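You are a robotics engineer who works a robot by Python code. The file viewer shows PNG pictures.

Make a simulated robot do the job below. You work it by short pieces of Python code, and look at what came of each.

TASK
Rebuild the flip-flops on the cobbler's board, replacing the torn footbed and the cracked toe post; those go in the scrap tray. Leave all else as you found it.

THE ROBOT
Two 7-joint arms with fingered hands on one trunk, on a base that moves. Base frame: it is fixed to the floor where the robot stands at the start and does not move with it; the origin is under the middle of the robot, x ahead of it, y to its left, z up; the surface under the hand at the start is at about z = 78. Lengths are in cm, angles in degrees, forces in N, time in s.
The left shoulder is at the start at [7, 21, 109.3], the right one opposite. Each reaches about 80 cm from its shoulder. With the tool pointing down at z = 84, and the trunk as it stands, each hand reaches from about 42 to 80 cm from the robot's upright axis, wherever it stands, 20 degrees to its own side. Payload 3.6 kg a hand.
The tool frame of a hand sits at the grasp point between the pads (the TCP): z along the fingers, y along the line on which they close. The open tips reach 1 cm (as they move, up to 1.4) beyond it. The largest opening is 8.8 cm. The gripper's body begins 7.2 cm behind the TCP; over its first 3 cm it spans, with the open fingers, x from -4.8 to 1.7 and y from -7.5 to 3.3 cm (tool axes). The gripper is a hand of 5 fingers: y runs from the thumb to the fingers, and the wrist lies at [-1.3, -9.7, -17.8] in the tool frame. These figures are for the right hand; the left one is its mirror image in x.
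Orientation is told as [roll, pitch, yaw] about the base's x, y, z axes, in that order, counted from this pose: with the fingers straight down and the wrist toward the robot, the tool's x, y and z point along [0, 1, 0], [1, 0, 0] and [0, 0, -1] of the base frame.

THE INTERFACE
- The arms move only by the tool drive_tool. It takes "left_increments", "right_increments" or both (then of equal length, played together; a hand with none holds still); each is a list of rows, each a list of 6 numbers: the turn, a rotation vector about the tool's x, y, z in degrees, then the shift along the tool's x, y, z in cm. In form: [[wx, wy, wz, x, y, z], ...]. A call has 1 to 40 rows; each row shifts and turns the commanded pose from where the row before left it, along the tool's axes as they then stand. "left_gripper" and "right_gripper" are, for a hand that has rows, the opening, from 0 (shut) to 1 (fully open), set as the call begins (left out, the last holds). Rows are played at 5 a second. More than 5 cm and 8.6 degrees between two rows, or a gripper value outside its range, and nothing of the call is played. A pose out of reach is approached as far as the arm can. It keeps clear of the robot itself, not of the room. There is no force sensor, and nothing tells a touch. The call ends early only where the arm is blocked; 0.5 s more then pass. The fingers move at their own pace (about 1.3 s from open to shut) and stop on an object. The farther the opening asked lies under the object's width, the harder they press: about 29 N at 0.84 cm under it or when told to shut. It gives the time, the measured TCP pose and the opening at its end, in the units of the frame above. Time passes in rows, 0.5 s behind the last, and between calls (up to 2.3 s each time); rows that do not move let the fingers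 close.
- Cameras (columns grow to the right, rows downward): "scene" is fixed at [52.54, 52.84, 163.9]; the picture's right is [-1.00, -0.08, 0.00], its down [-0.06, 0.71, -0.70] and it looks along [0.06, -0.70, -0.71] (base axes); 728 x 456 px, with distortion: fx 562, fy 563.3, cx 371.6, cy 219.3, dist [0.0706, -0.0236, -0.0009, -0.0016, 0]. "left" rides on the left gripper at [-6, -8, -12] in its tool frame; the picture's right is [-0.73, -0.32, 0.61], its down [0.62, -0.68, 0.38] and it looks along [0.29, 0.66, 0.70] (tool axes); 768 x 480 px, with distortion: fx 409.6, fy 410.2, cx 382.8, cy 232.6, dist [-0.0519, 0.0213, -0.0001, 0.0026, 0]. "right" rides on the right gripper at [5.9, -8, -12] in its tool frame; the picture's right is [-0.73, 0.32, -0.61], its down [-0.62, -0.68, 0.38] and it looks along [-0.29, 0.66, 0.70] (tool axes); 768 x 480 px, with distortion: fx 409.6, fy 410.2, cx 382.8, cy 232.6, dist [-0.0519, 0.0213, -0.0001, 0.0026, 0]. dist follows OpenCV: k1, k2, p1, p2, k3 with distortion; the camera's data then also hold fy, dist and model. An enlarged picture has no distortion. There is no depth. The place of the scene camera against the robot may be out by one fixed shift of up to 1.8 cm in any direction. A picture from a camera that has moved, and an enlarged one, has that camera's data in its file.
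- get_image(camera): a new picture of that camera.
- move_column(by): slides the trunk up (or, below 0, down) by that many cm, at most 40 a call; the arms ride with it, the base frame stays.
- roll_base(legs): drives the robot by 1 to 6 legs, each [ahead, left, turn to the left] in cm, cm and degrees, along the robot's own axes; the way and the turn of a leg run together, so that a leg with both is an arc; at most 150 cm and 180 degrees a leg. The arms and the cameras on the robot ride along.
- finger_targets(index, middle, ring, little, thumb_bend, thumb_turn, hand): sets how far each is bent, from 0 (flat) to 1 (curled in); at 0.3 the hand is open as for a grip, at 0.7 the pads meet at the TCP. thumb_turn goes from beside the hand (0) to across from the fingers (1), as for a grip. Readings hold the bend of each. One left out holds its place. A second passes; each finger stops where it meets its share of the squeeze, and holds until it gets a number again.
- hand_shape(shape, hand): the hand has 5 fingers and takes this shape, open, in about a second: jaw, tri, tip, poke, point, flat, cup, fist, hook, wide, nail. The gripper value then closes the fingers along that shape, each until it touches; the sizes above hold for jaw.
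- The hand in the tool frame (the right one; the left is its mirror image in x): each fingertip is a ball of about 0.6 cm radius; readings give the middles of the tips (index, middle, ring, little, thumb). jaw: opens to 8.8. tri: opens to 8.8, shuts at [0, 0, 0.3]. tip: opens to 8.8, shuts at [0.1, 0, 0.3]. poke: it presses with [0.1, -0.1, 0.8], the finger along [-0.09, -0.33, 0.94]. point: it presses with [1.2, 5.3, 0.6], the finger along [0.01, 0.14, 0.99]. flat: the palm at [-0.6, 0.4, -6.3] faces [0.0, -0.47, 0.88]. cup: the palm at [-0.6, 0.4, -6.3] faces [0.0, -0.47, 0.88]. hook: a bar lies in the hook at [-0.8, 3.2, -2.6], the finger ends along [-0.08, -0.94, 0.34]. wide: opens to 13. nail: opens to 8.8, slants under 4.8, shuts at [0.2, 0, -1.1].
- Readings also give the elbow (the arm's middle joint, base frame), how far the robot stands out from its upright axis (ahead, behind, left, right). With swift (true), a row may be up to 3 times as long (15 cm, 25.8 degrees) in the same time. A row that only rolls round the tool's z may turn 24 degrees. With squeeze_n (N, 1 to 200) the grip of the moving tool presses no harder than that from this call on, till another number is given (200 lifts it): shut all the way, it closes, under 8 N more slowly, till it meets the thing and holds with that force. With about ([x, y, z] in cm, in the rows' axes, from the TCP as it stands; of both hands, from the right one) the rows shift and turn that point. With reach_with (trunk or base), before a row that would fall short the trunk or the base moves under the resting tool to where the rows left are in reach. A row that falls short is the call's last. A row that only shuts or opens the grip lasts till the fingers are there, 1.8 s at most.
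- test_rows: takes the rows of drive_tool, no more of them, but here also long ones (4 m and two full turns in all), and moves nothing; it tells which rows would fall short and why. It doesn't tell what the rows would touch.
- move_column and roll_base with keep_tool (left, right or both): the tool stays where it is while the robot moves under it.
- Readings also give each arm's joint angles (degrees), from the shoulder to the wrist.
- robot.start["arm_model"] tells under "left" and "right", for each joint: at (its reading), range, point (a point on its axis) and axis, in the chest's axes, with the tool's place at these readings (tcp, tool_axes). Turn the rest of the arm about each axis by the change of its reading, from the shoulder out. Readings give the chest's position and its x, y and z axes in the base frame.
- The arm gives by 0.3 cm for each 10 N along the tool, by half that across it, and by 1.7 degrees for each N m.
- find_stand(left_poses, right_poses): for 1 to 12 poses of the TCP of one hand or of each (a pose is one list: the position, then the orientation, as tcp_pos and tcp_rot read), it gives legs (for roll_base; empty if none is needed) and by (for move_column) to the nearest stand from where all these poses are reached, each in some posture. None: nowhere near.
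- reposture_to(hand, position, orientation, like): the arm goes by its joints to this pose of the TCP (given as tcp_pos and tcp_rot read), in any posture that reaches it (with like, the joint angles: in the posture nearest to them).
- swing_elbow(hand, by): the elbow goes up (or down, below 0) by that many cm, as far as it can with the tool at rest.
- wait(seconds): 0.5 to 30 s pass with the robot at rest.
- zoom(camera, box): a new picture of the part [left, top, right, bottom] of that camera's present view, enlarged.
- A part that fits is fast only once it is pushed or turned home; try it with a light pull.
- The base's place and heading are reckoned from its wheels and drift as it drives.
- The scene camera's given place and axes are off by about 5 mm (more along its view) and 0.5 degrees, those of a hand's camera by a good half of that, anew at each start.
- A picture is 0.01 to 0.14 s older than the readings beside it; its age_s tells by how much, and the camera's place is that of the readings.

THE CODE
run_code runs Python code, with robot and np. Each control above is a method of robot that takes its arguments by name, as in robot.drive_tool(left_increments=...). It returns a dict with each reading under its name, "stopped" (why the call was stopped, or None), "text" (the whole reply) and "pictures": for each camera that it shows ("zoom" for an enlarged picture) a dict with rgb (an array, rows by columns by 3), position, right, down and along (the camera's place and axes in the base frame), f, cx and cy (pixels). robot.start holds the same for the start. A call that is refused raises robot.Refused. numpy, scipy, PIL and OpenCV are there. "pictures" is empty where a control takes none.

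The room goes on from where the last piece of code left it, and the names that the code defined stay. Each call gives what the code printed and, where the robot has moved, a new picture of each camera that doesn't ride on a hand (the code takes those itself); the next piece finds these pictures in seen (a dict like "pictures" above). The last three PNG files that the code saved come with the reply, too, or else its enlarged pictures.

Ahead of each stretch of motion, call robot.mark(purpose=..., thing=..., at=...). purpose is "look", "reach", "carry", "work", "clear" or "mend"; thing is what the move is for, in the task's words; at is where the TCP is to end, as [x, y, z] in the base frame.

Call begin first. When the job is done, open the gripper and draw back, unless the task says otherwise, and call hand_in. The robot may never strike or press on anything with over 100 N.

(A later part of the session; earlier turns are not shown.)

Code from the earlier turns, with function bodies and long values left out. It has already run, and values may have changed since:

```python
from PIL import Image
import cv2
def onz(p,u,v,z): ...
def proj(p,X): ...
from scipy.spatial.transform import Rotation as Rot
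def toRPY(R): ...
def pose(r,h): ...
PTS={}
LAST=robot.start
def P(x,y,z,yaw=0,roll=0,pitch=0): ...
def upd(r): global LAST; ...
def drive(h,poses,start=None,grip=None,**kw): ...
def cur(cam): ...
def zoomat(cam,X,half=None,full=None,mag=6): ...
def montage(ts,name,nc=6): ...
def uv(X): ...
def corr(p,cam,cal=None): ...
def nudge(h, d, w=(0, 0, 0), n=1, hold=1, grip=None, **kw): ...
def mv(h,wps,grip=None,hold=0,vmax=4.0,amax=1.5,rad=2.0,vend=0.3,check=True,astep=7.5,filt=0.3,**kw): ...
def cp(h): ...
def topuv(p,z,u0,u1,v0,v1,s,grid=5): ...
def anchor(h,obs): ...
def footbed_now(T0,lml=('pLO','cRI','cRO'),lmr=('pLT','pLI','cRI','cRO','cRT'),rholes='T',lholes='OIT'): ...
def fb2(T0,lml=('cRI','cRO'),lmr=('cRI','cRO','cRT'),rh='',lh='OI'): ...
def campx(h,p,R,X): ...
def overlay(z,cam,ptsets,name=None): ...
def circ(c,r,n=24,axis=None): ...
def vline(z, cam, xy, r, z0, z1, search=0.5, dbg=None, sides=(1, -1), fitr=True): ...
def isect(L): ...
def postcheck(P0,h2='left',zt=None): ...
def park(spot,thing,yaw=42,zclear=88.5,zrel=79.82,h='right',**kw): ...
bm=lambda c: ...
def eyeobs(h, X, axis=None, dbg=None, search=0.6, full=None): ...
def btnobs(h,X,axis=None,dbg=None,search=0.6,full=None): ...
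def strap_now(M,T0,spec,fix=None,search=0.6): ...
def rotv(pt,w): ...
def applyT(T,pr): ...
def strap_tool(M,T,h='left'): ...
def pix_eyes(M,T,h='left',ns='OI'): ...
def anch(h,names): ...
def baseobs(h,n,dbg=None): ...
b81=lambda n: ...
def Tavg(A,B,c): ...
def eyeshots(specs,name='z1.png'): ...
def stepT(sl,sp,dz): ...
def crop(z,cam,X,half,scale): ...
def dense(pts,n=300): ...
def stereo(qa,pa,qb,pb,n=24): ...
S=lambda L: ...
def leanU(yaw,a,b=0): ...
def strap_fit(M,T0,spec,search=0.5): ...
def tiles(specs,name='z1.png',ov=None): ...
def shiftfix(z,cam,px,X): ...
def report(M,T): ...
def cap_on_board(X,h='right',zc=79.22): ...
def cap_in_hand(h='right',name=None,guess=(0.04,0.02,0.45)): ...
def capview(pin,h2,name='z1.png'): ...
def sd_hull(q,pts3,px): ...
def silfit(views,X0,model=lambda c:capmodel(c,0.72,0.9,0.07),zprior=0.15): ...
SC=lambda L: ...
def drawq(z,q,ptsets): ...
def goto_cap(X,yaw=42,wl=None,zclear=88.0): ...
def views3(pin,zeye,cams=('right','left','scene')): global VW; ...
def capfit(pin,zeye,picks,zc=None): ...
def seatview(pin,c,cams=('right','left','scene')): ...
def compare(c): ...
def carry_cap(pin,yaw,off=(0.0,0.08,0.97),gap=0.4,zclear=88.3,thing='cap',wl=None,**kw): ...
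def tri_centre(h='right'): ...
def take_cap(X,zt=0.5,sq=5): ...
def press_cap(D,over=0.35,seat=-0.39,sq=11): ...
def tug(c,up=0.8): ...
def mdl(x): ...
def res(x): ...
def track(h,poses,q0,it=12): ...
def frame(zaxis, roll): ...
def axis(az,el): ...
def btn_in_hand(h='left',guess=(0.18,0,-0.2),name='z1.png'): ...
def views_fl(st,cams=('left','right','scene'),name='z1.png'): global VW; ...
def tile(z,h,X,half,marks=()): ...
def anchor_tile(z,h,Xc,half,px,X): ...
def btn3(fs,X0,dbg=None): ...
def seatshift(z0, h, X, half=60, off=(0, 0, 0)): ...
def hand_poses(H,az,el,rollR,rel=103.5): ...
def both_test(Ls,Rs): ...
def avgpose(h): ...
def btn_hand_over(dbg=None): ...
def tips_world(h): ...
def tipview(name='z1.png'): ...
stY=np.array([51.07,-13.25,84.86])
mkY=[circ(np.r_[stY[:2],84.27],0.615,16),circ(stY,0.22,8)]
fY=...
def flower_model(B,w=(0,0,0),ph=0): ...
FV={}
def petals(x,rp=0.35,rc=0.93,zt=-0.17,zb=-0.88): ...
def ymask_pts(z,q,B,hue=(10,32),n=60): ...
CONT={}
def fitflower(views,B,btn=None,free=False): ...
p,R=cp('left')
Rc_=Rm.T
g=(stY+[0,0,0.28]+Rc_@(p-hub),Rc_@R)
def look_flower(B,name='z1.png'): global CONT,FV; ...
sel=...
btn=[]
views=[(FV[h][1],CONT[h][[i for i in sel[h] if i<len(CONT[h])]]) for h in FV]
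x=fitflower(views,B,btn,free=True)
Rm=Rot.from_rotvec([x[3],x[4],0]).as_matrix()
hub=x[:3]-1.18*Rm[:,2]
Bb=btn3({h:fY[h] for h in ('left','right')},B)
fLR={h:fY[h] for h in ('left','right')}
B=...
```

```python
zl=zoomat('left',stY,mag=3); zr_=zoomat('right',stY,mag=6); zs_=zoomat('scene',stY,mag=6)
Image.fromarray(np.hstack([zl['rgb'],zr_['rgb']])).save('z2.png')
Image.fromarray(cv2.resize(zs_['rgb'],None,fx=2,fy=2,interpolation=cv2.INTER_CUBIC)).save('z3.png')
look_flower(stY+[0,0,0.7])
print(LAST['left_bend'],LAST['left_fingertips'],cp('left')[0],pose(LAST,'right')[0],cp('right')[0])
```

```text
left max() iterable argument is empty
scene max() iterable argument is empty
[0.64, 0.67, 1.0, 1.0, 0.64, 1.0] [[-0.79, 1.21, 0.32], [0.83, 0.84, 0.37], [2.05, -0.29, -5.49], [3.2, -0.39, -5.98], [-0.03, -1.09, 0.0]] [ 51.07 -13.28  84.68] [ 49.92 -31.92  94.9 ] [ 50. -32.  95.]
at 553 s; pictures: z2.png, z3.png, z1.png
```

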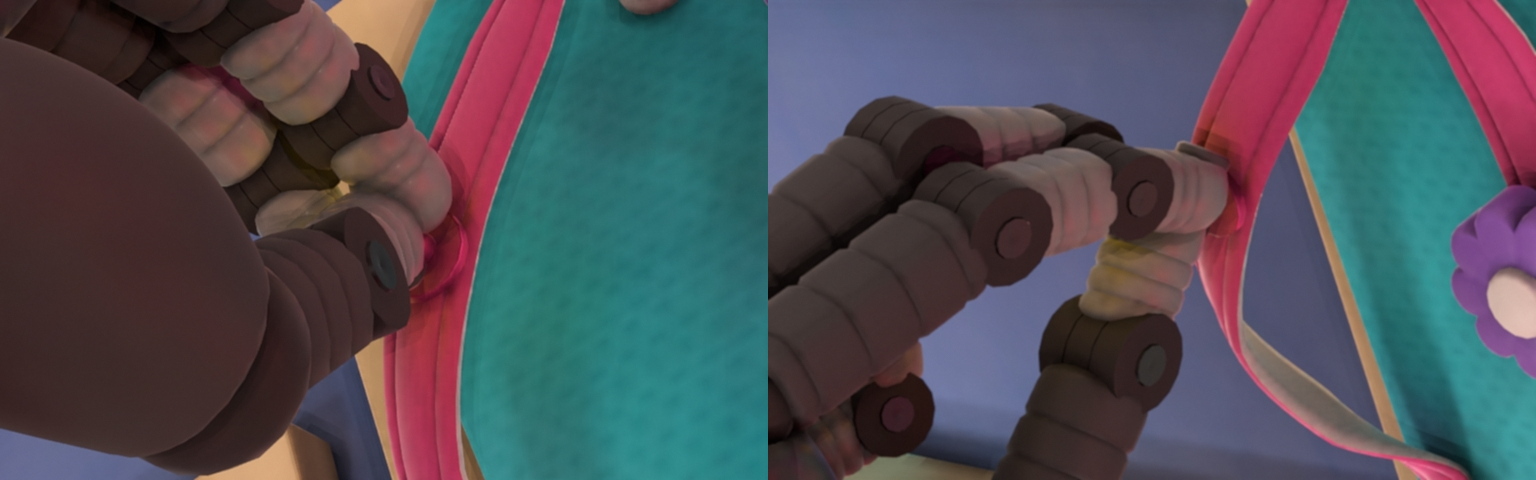

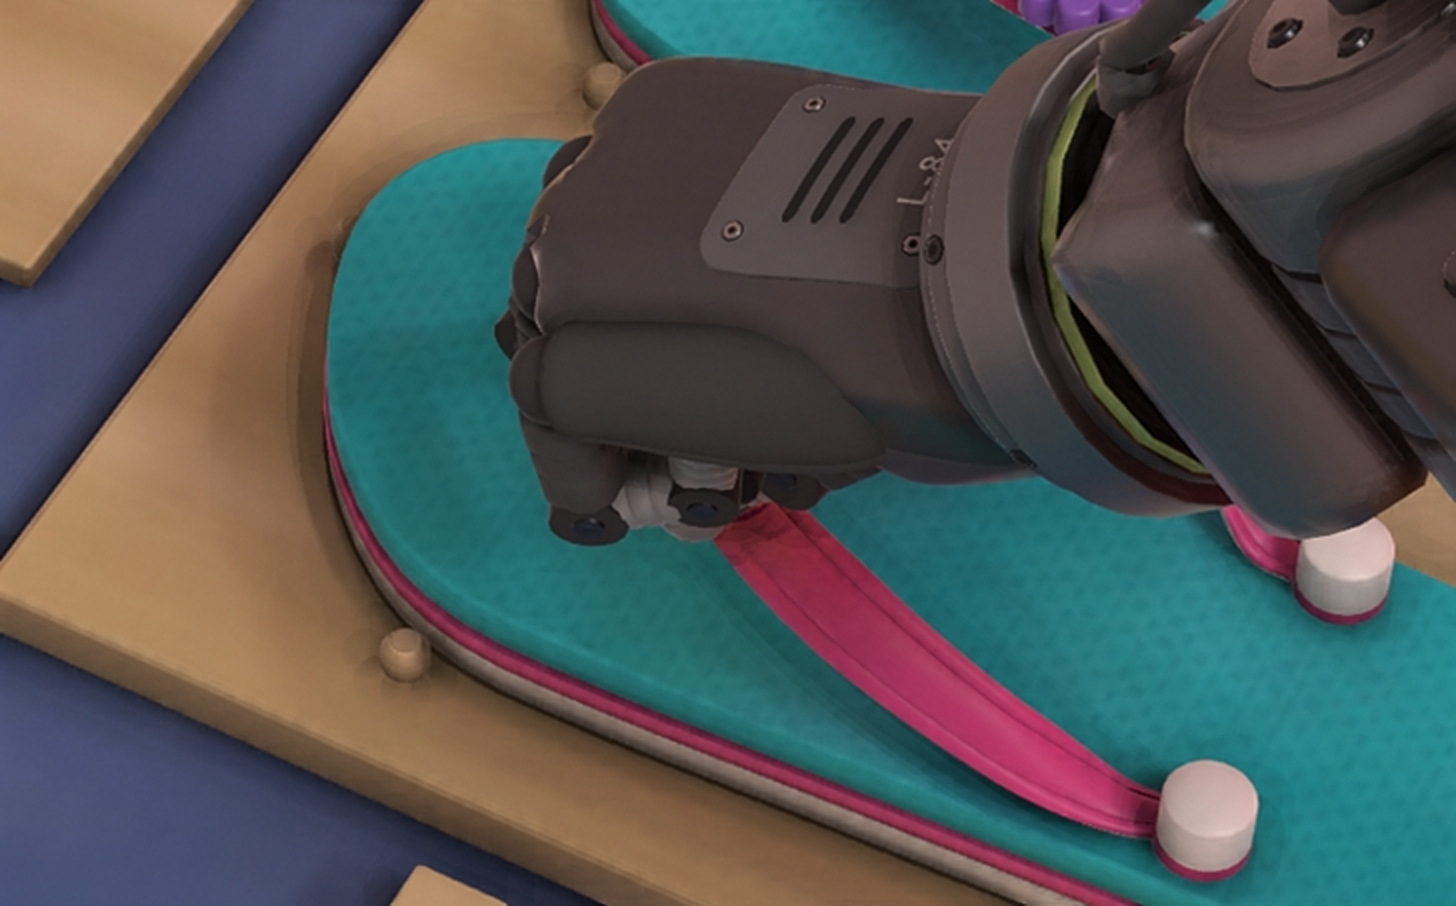

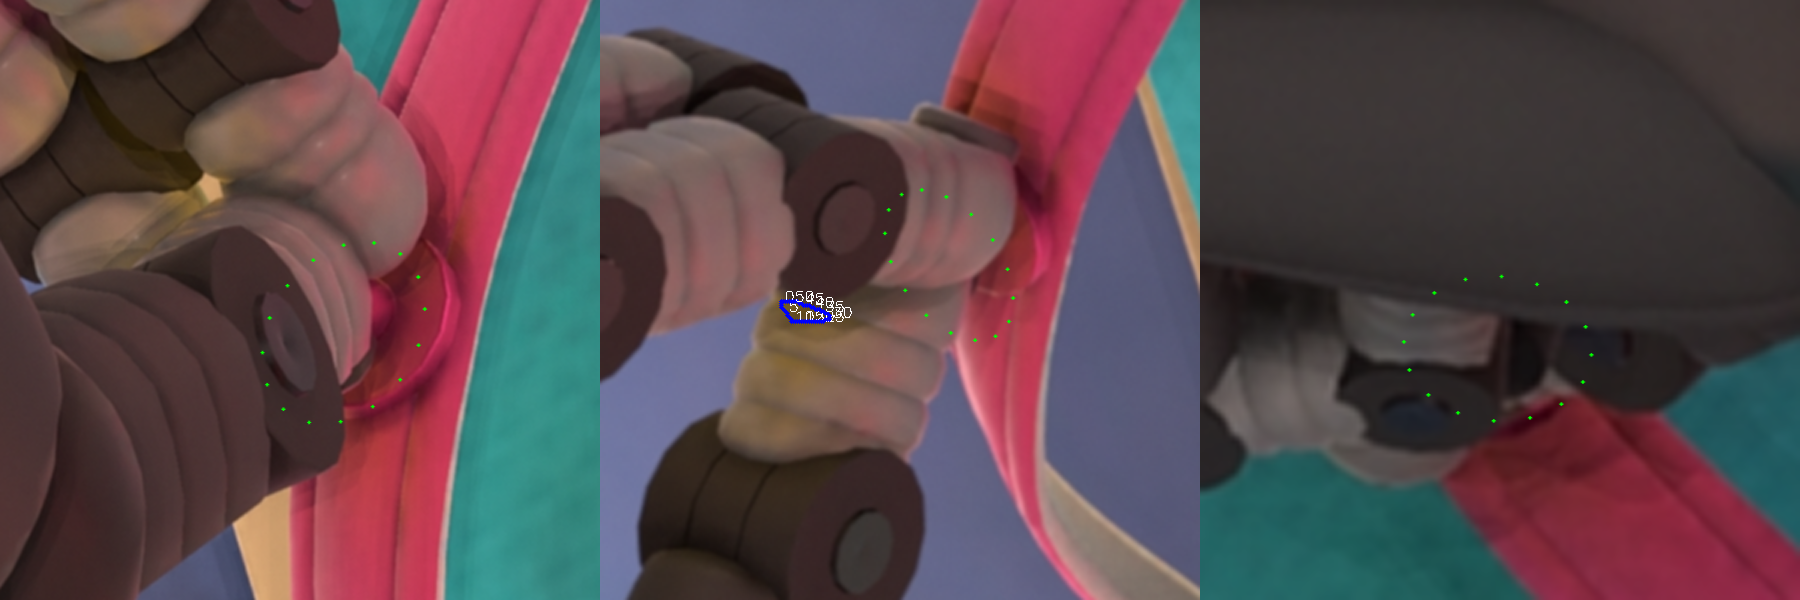

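```python
for i,h in enumerate(('scene','left','right')):
    im=cur(h)['rgb']; Image.fromarray(cv2.resize(im,None,fx=2,fy=2,interpolation=cv2.INTER_CUBIC)).save(f'z{i+1}.png')
```

```text
at 553 s; pictures: z1.png, z2.png, z3.png
```

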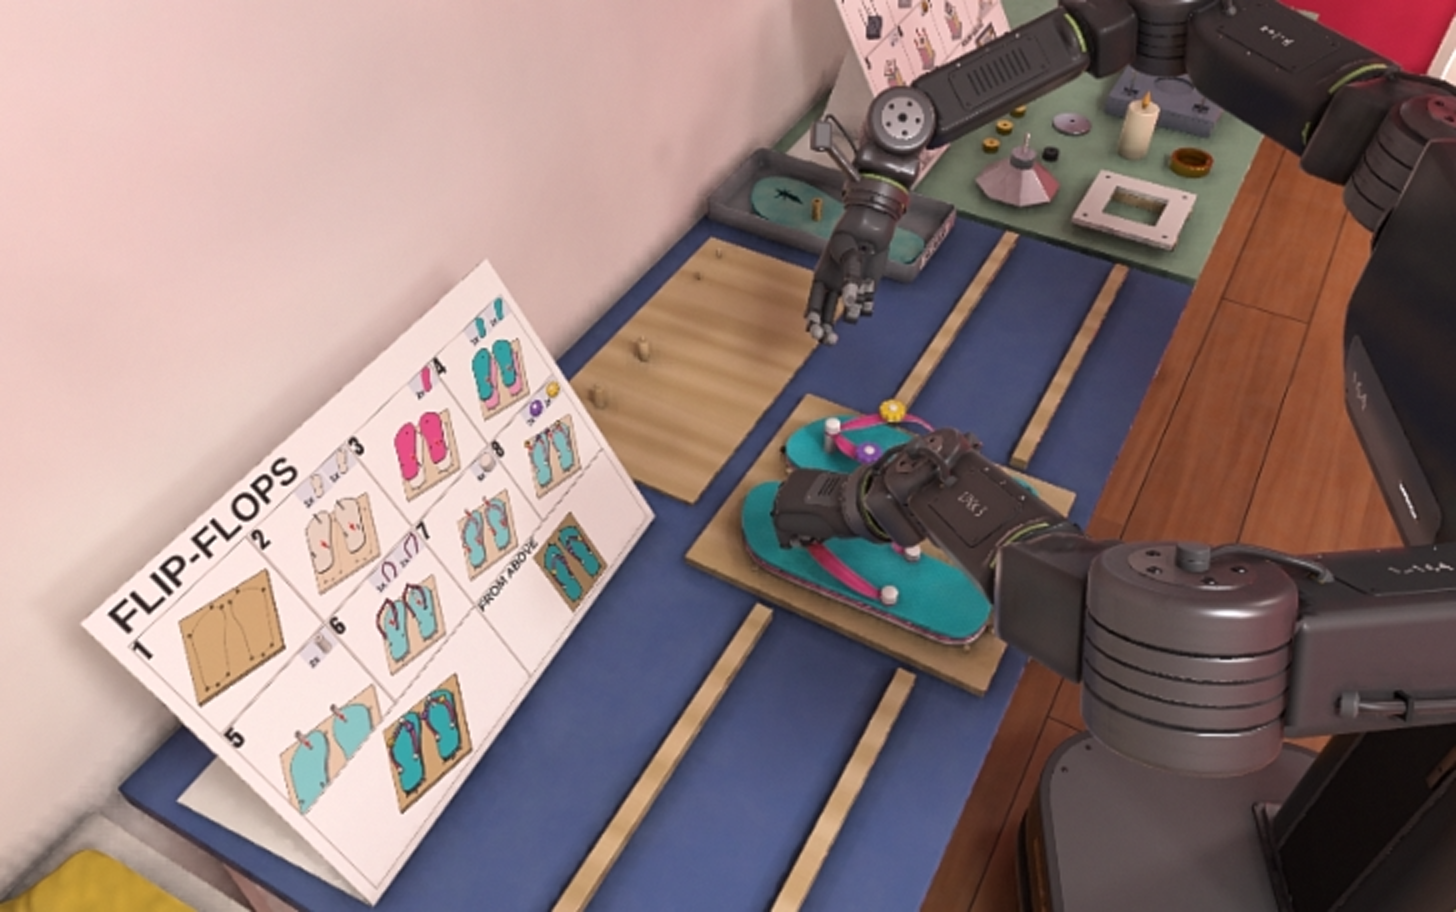

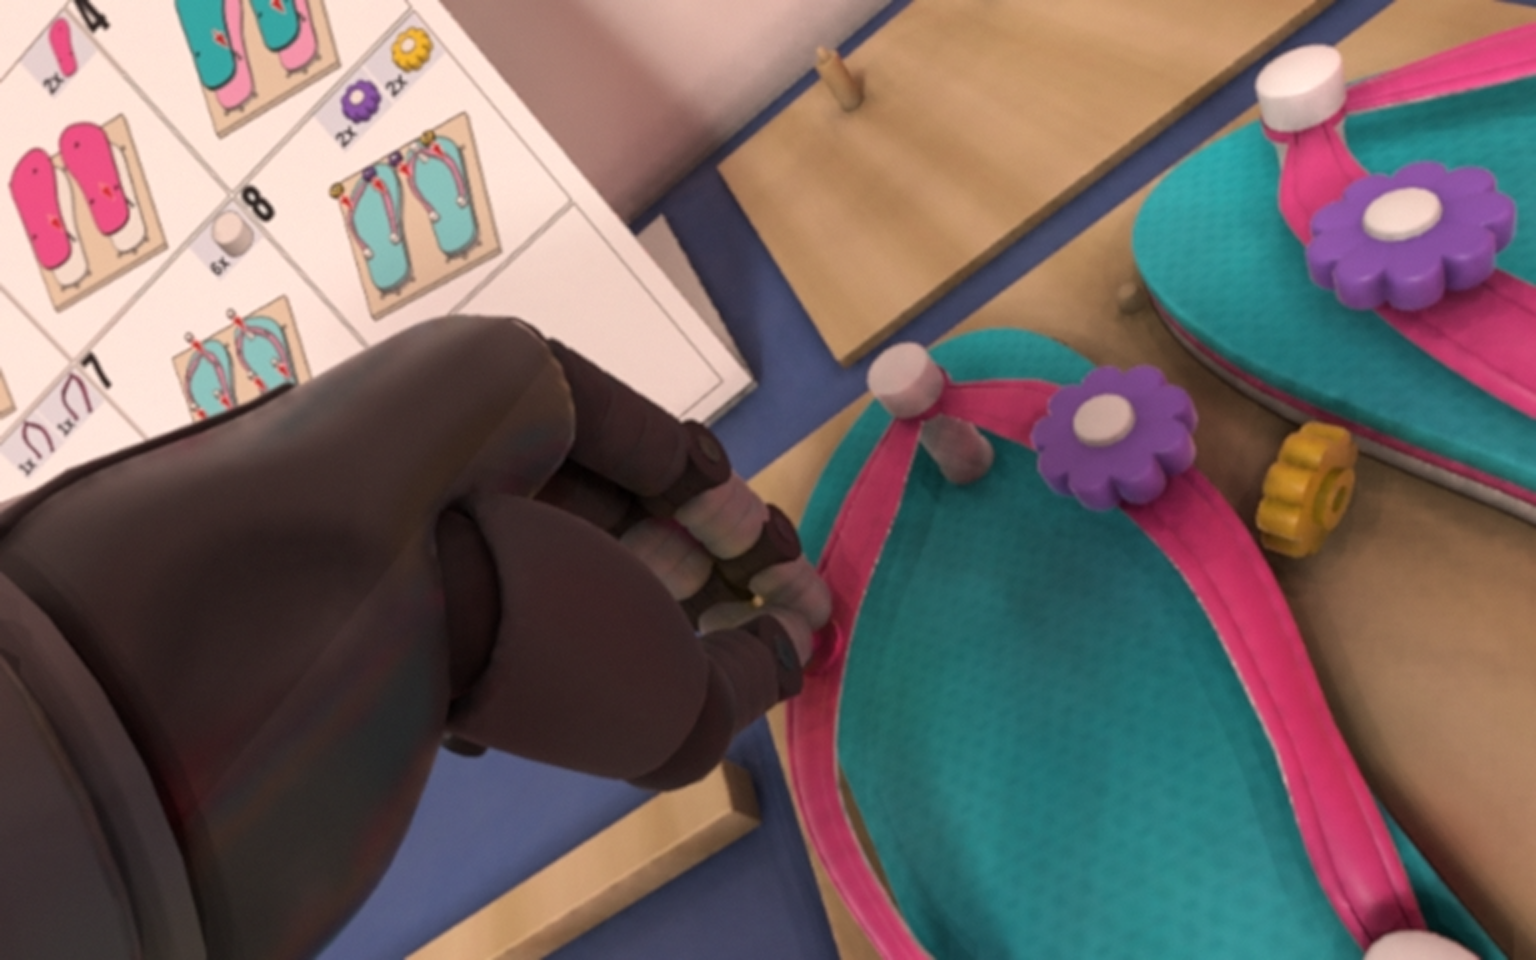

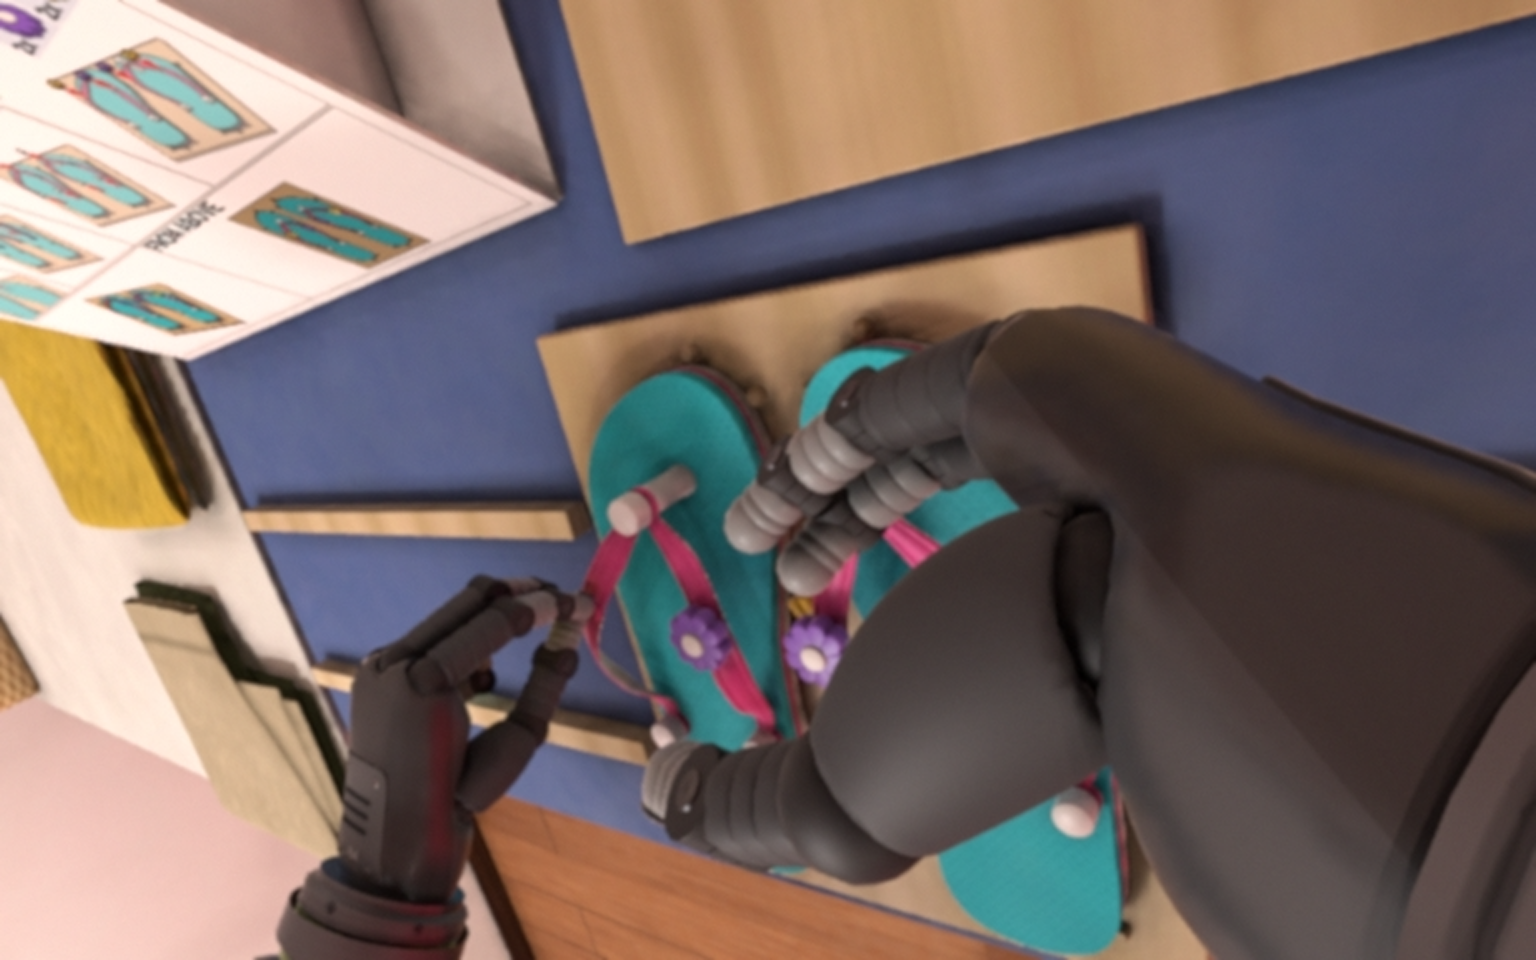

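```python
full=cur('left'); q=corr(full,'left'); X=onz(q,653,245,80.5); print(X,uv(X))
zF1=zoomat('left',X,mag=5); zF2=zoomat('right',X,mag=6)
Image.fromarray(np.hstack([zF1['rgb'],zF2['rgb']])).save('z1.png')
print({k:np.round(uv(PTS[k]),2) for k in ('Lp','Rp','Ly','Ry','cLT','cRT','cLI','cRI','fP')})
print(upd(robot.wait(seconds=0.5))['text'][:0] if False else '')
```

```text
[ 46.63 -21.48  80.5 ] [51.34 -0.21 80.5 ]
{'Lp': array([51.56,  2.61, 85.43]), 'Rp': array([51.59, -2.69, 85.43]), 'Ly': array([51.92,  9.16, 85.43]), 'Ry': array([52.04, -9.25, 85.45]), 'cLT': array([56.52,  4.82, 84.38]), 'cRT': array([56.54, -4.82, 84.39]), 'cLI': array([43.9 ,  3.88, 81.73]), 'cRI': array([43.97, -4.15, 81.73]), 'fP': array([38.87,  0.41, 80.48])}
at 553 s; pictures: z1.png
```

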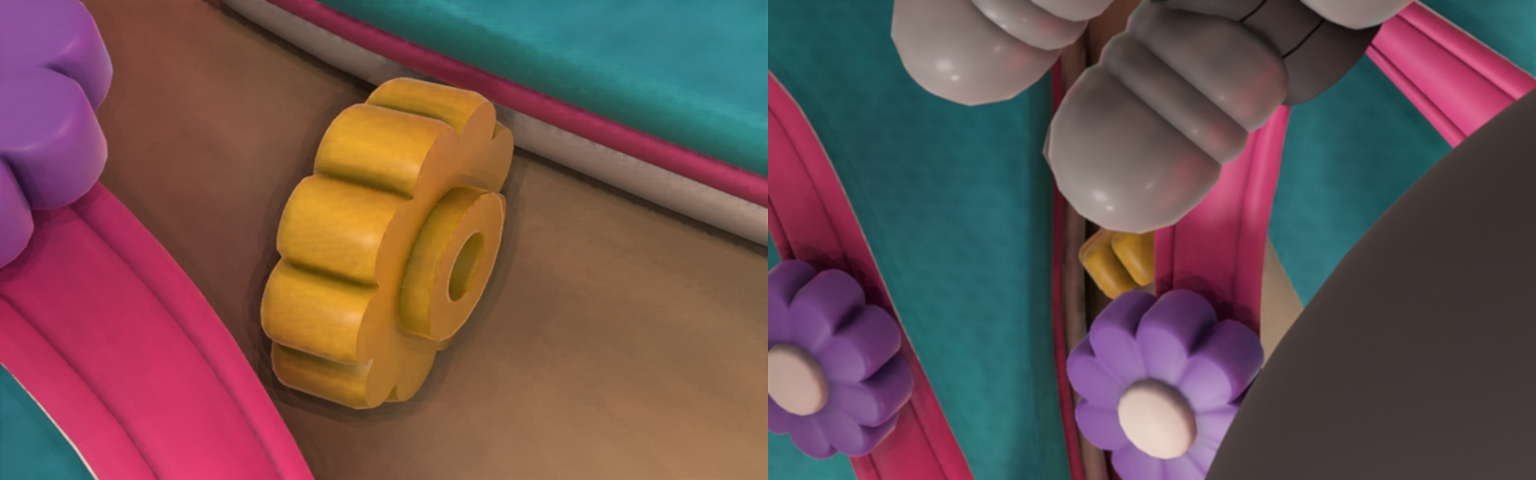

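```python
fullL0=cur('left')
p,R=cp('left'); g=(np.array([48.5,-17.0,89.5]),P(0,0,0,-25)[1])
robot.mark(purpose='mend',thing='yellow flower',at=list(g[0]))
drive('left',[(p+[0,0,0.55],R),(p+[0,0,0.9],R)],start=(p,R),grip=0.3,squeeze_n=4)
mv('left',[(p+[0,0,3.0],R),g],amax=1.0,rad=1.2)
fullL1=cur('left'); Image.fromarray(cv2.resize(fullL1['rgb'],None,fx=2,fy=2,interpolation=cv2.INTER_CUBIC)).save('z1.png')
zS=zoomat('scene',np.array([46.6,-19.5,82]),mag=4); Image.fromarray(cv2.resize(zS['rgb'],None,fx=2,fy=2,interpolation=cv2.INTER_CUBIC)).save('z2.png')
Image.fromarray(np.hstack([topuv(corr(fullL0,'left'),81.0,40,60,-8,8,40,2),topuv(corr(fullL1,'left'),81.0,40,60,-8,8,40,2)])).save('z3.png')
```

```text
left t 553.8 [51.13, -13.15, 85.56] [-6.0, -8.0, -24.5] w 2.56 q [100.9, 21.2, -123.6, 102.2, 38.9, -37.8, 92.9] chest [-3.34, -11.68, 112.49]
   err [ 0.06  0.13 -0.02] [-0.06 -0.2   0.02]
left t 555.4 [48.36, -16.99, 89.51] [0.0, 0.2, -24.9] w 2.65 q [108.9, 11.5, -120.9, 100.9, 62.4, -46.8, 81.5] chest [-3.34, -11.73, 112.48]
   err [-0.14  0.01  0.01] [0.08 0.18 0.1 ]
   cam err [-0.28 -0.12  0.04]
at 555 s; pictures: scene, z1.png, z2.png, z3.png
```

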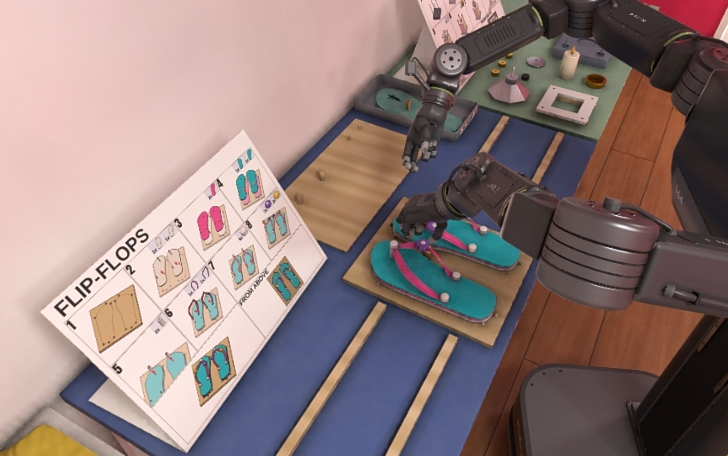

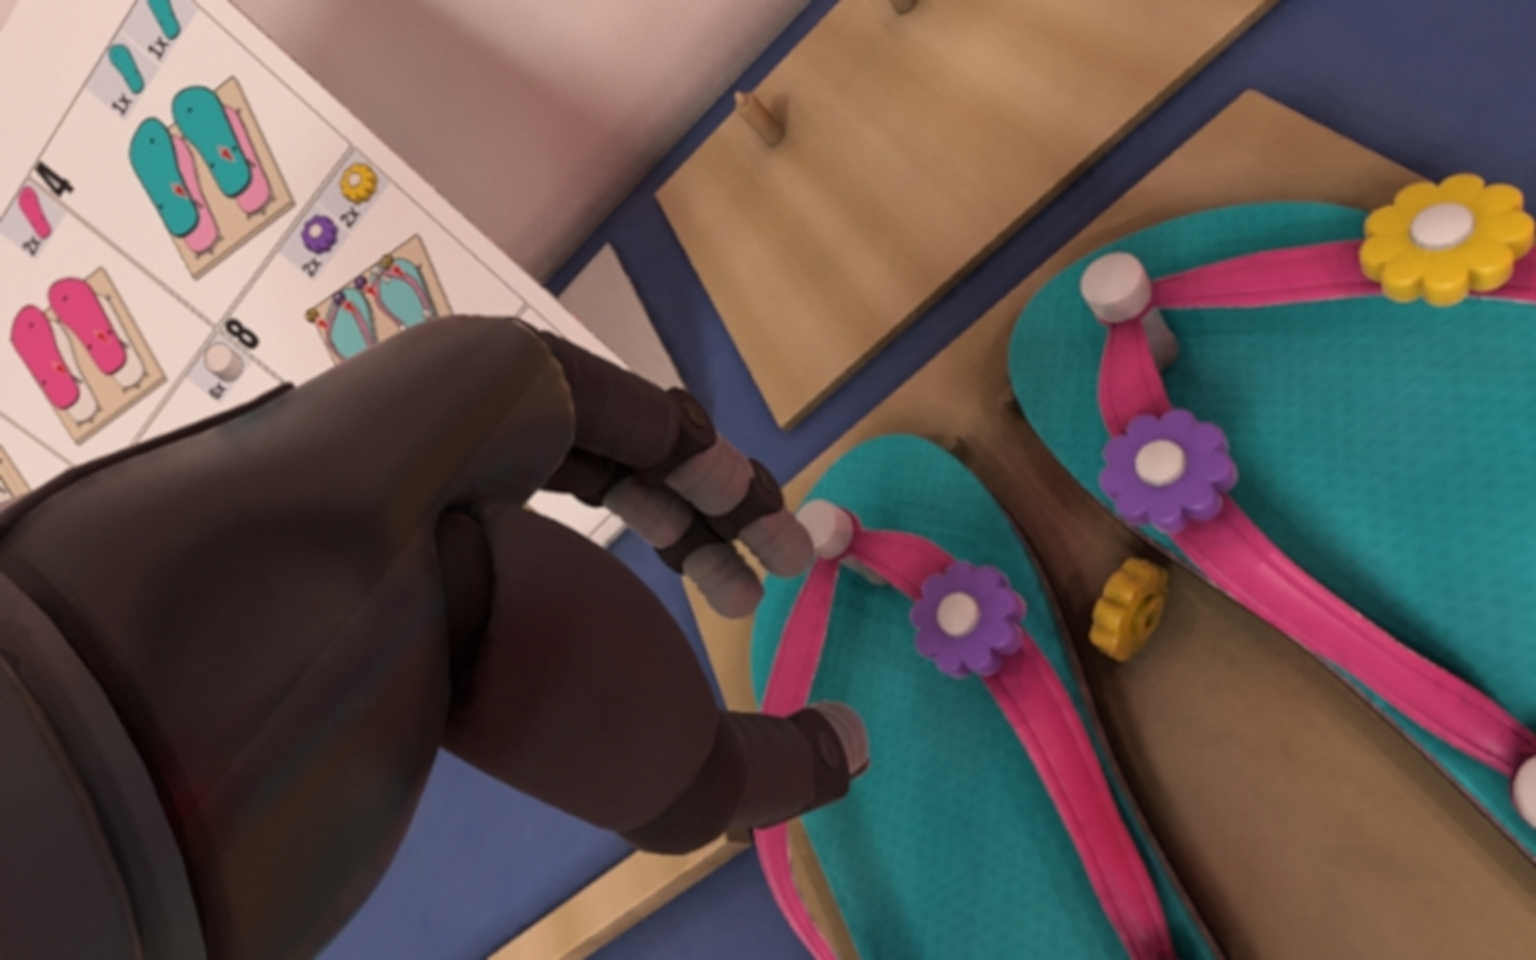

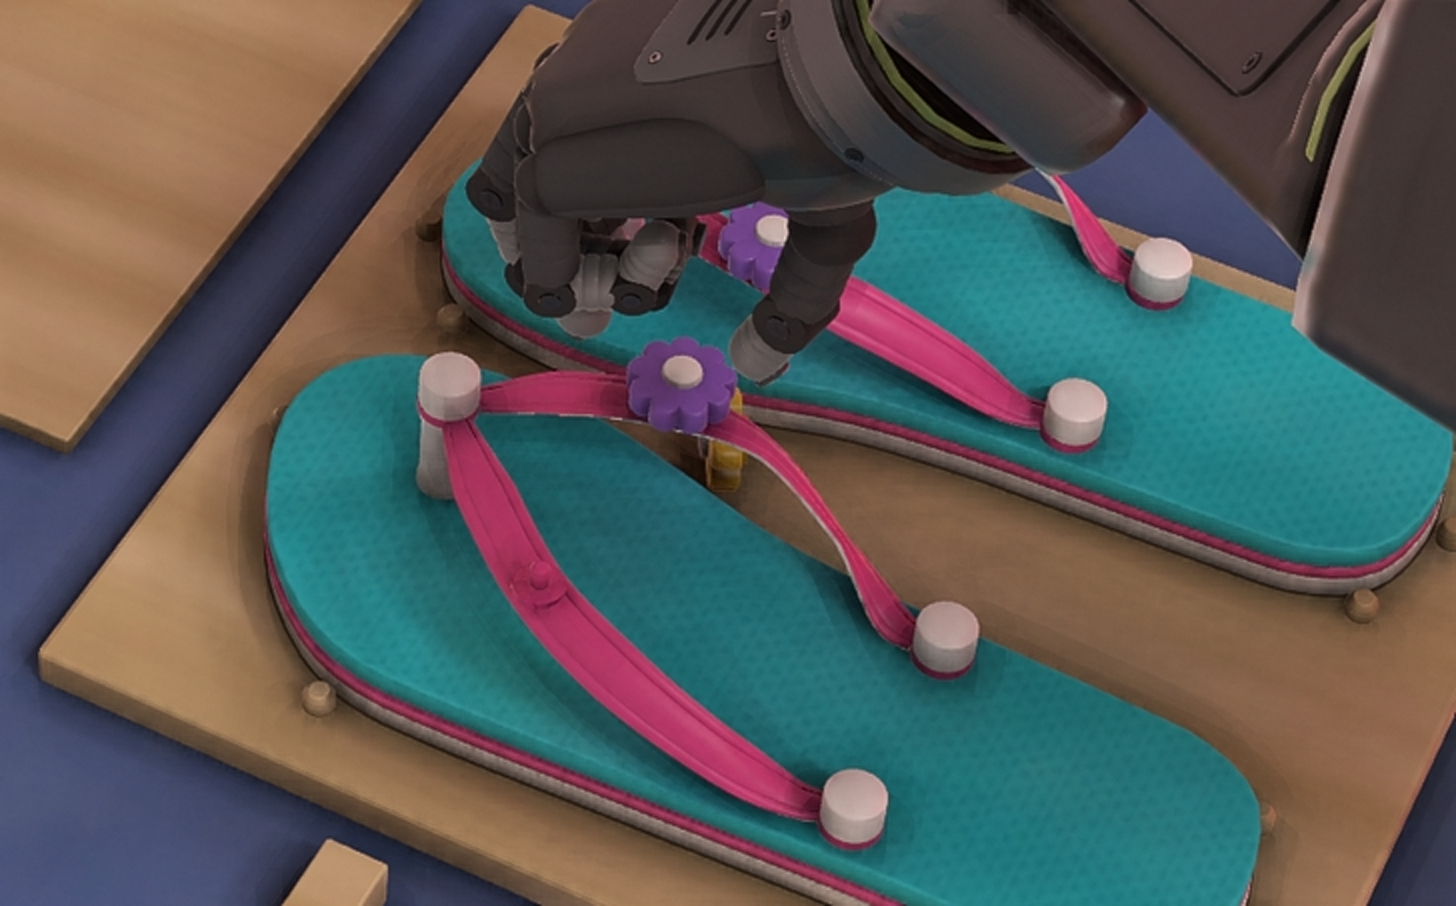

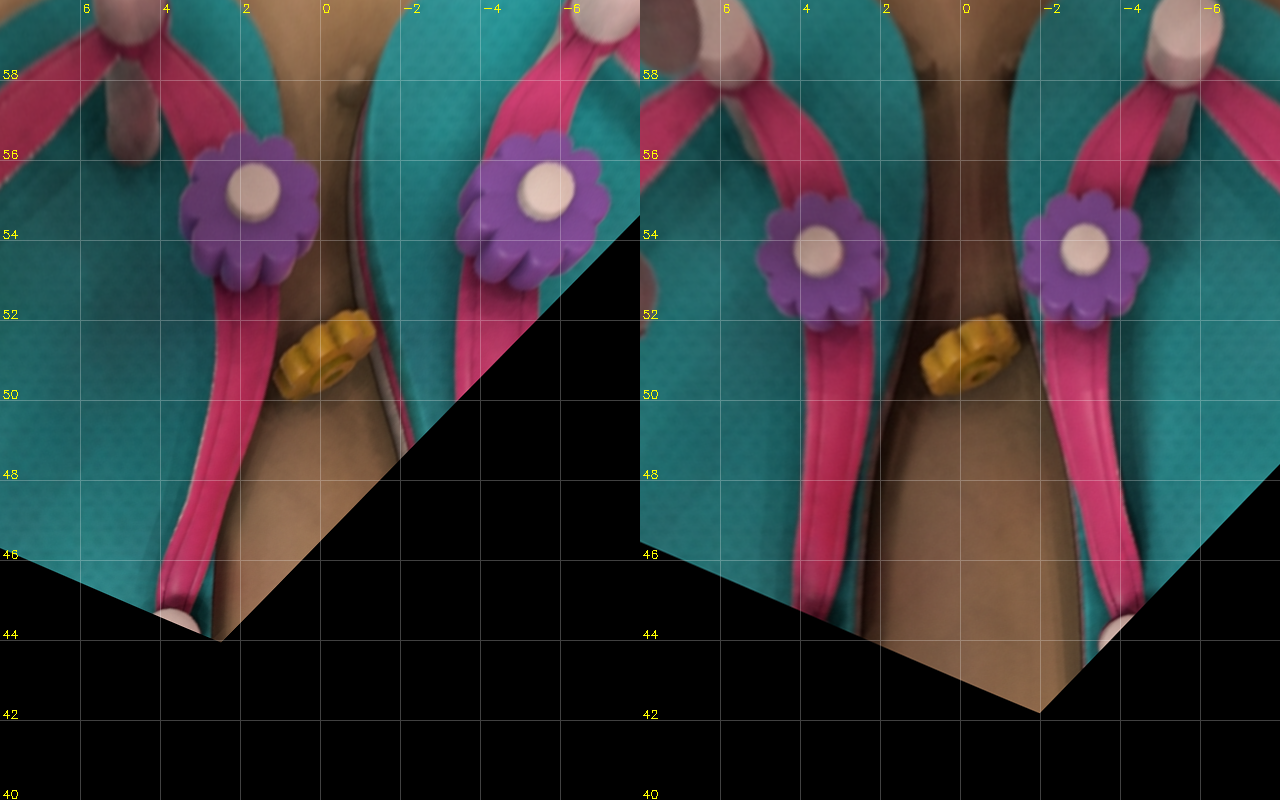

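```python
zS0=zS
r=upd(robot.finger_targets(index=0.6,middle=0,ring=0,little=0,thumb_bend=0.3,thumb_turn=0,hand='left'))
print(LAST['left_fingertips'],LAST['left_bend'],LAST['left_shape'])
p,R=pose(LAST,'left'); Xh=p+R@np.array([0,2,-4])
zS=zoomat('scene',Xh,mag=4); zR=zoomat('right',Xh,mag=2); fl=cur('left')
Image.fromarray(cv2.resize(zS['rgb'],None,fx=2,fy=2,interpolation=cv2.INTER_CUBIC)).save('z2.png')
Image.fromarray(np.hstack([fl['rgb'],zR['rgb']])).save('z1.png')
```

```text
[[-0.46, 1.7, 0.34], [0.92, 3.04, 0.69], [2.24, -0.57, -3.99], [3.08, -0.72, -4.79], [-0.4, -4.09, 0.42]] [0.6, 0.47, 0.91, 0.93, 0.35, 0.96] fingers
at 557 s; pictures: scene, z2.png, z1.png
```

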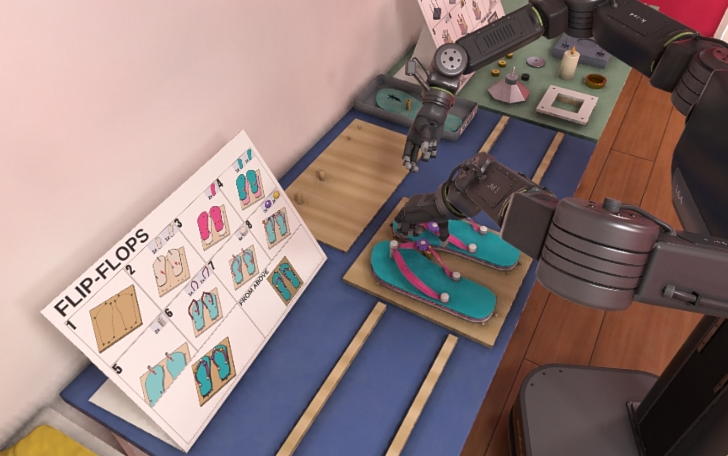

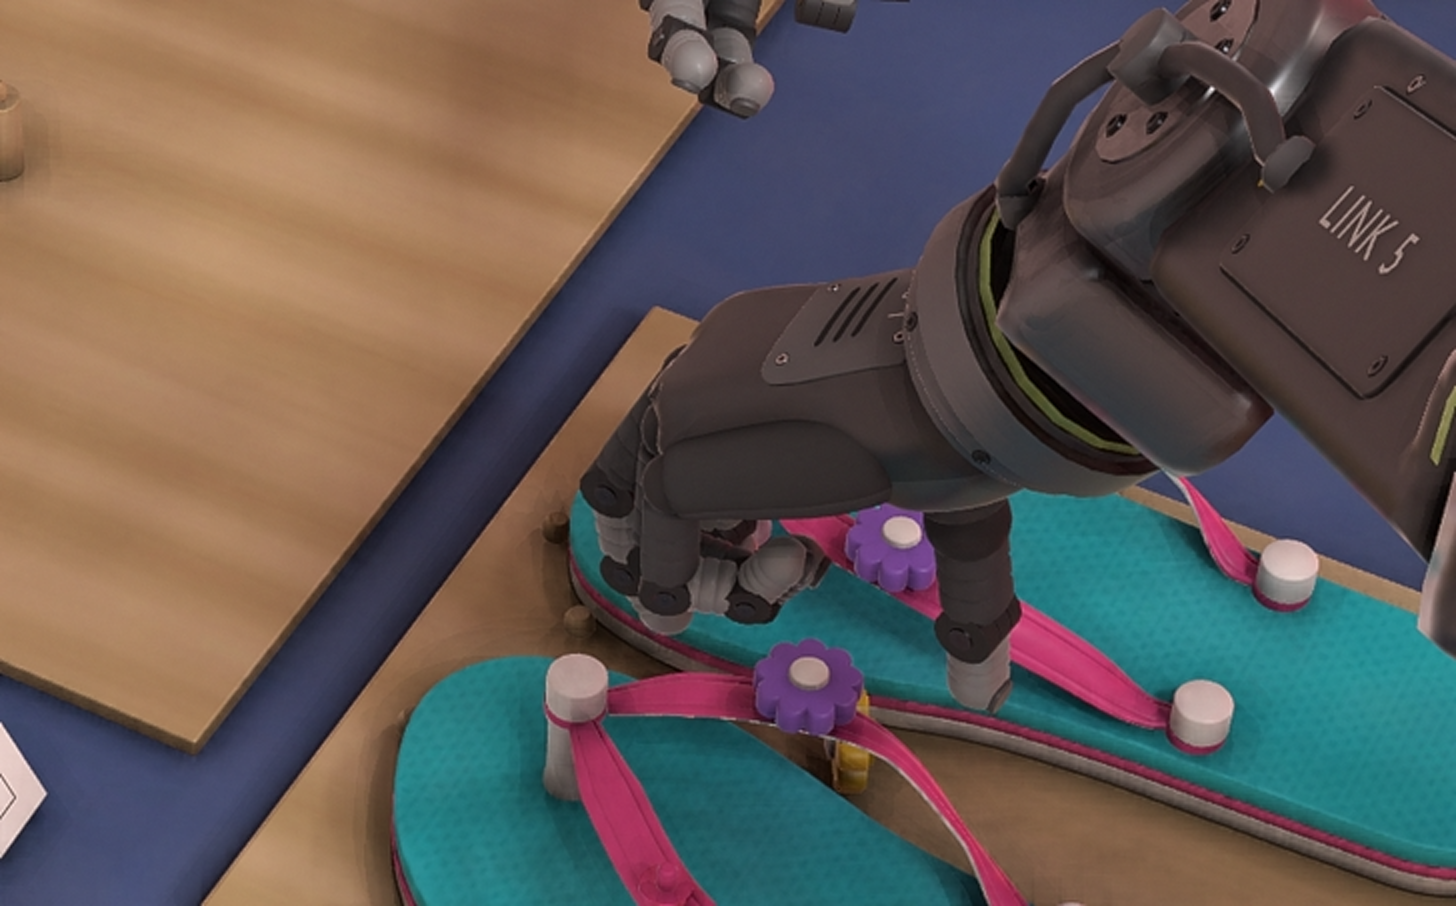

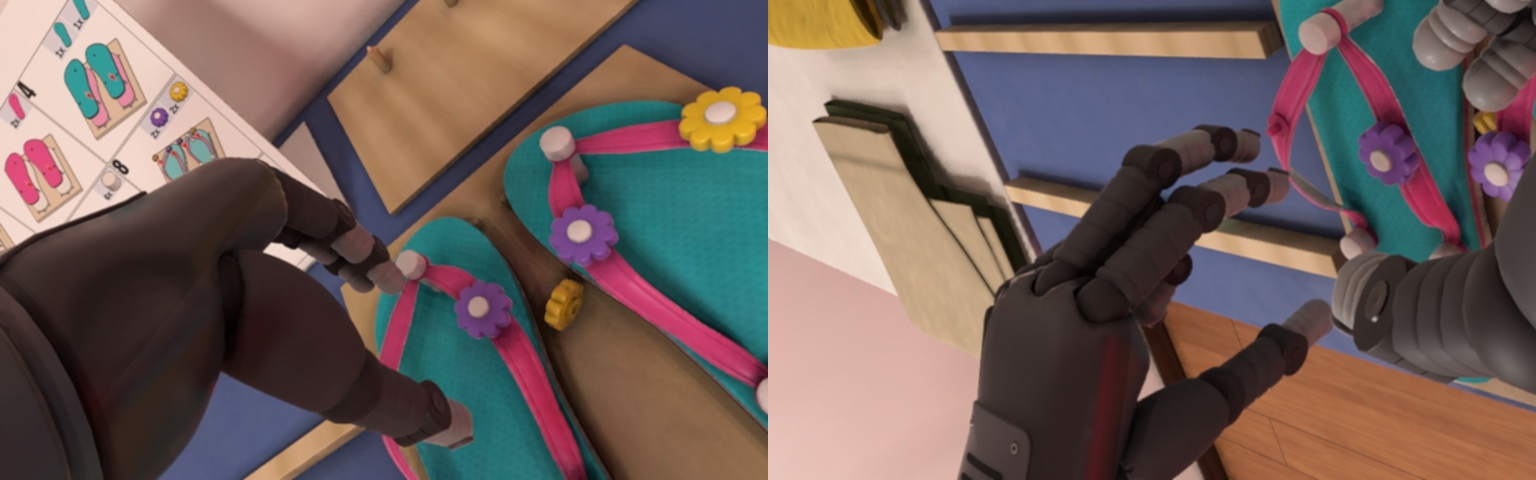

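```python
a=cp('left'); drive('left',[a]*3,start=a,squeeze_n=10)
print(LAST['left_fingertips'],LAST['left_bend'],LAST['left_shape'])
zS=zoomat('scene',Xh,mag=4); zR=zoomat('right',Xh,mag=2); fl=cur('left')
Image.fromarray(cv2.resize(zS['rgb'],None,fx=2,fy=2,interpolation=cv2.INTER_CUBIC)).save('z2.png')
Image.fromarray(np.hstack([fl['rgb'],zR['rgb']])).save('z1.png')
```

```text
left t 558.1 [48.35, -17.0, 89.49] [0.0, 0.2, -24.9] w 5.57 q [108.8, 11.5, -120.8, 100.8, 62.4, -46.8, 81.4] chest [-3.34, -11.72, 112.48]
   err [-0.09  0.02 -0.02] [0.05 0.15 0.07]
[[-0.46, 1.7, 0.34], [0.92, 5.55, 0.4], [2.22, 0.08, -2.46], [3.19, -0.26, -3.72], [-2.28, -5.11, -0.13]] [0.6, 0.26, 0.81, 0.84, 0.35, 0.81] fingers
at 558 s; pictures: scene, z2.png, z1.png
```

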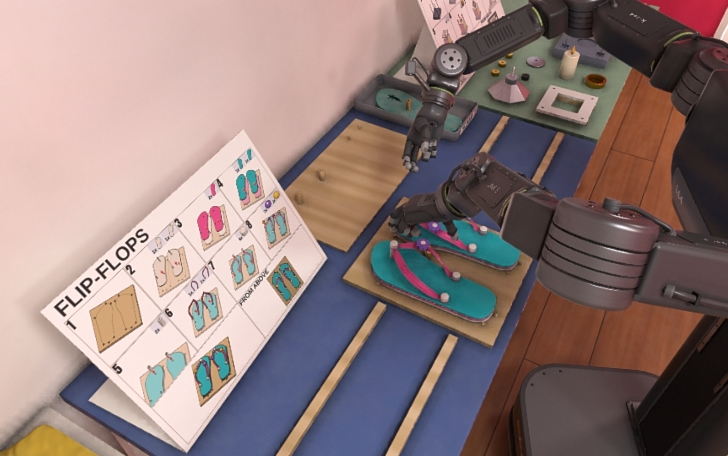

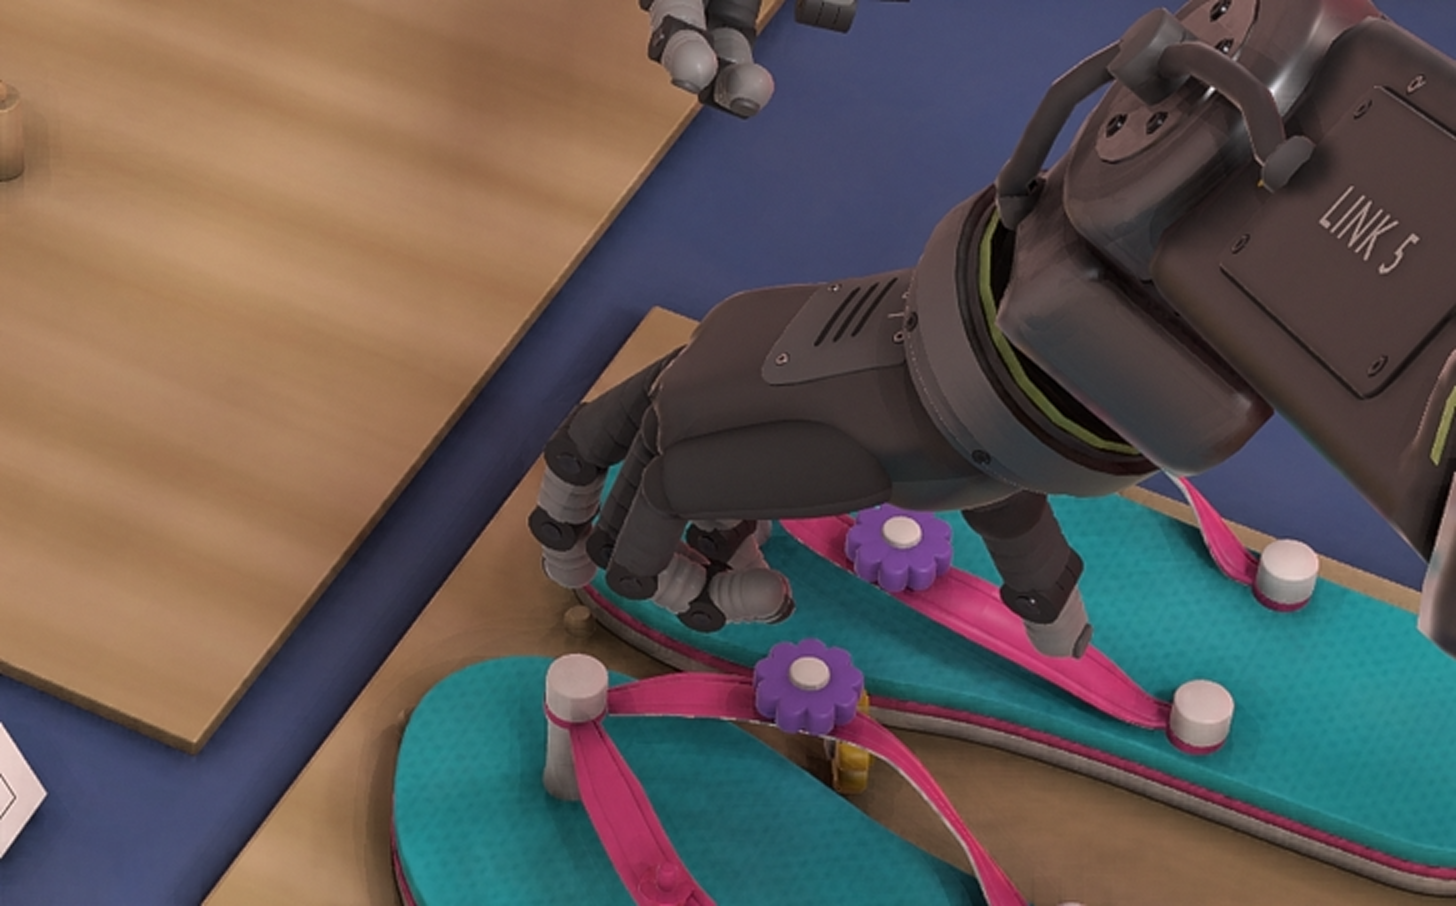

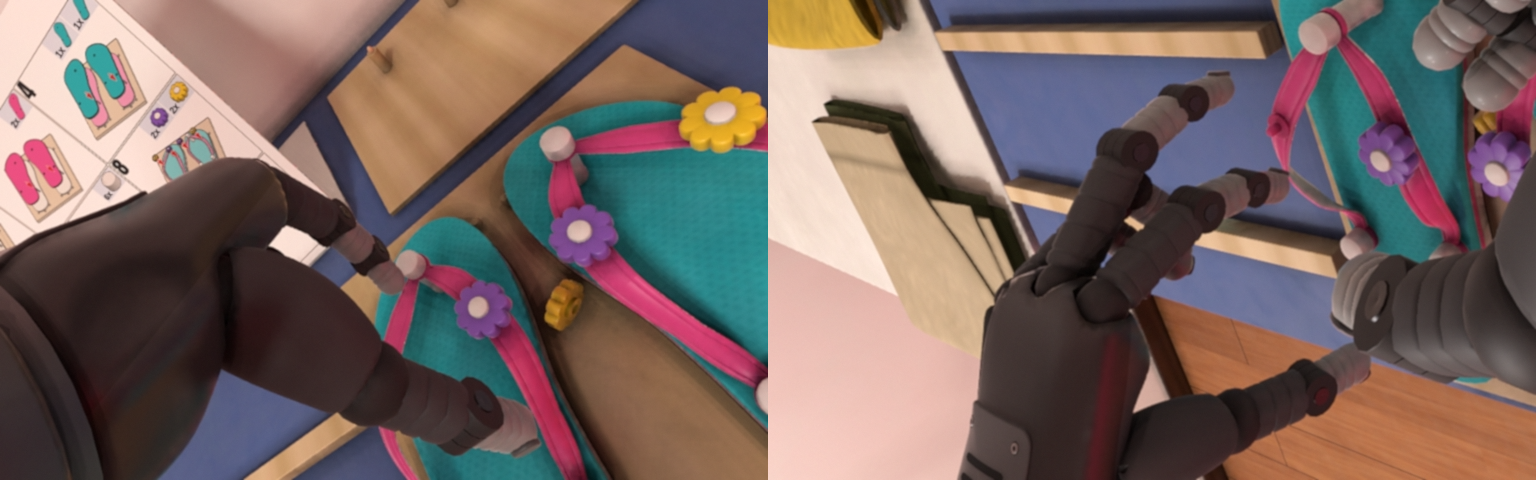

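```python
r=upd(robot.finger_targets(middle=0,ring=0,little=0,thumb_bend=0.3,thumb_turn=0,hand='left'))
print(LAST['time_s'],LAST['left_fingertips'],LAST['left_bend'],LAST['left_shape'])
zS=zoomat('scene',Xh,mag=4); zR=zoomat('right',Xh,mag=2); fl=cur('left')
Image.fromarray(cv2.resize(zS['rgb'],None,fx=2,fy=2,interpolation=cv2.INTER_CUBIC)).save('z2.png')
Image.fromarray(np.hstack([fl['rgb'],zR['rgb']])).save('z1.png')
```

```text
559.5 [[-0.46, 1.7, 0.34], [0.83, 8.34, -1.1], [2.28, 1.49, -1.25], [3.31, 0.66, -2.6], [-4.61, -5.05, -0.84]] [0.6, 0.05, 0.71, 0.75, 0.26, 0.63] fingers
at 560 s; pictures: scene, z2.png, z1.png
```

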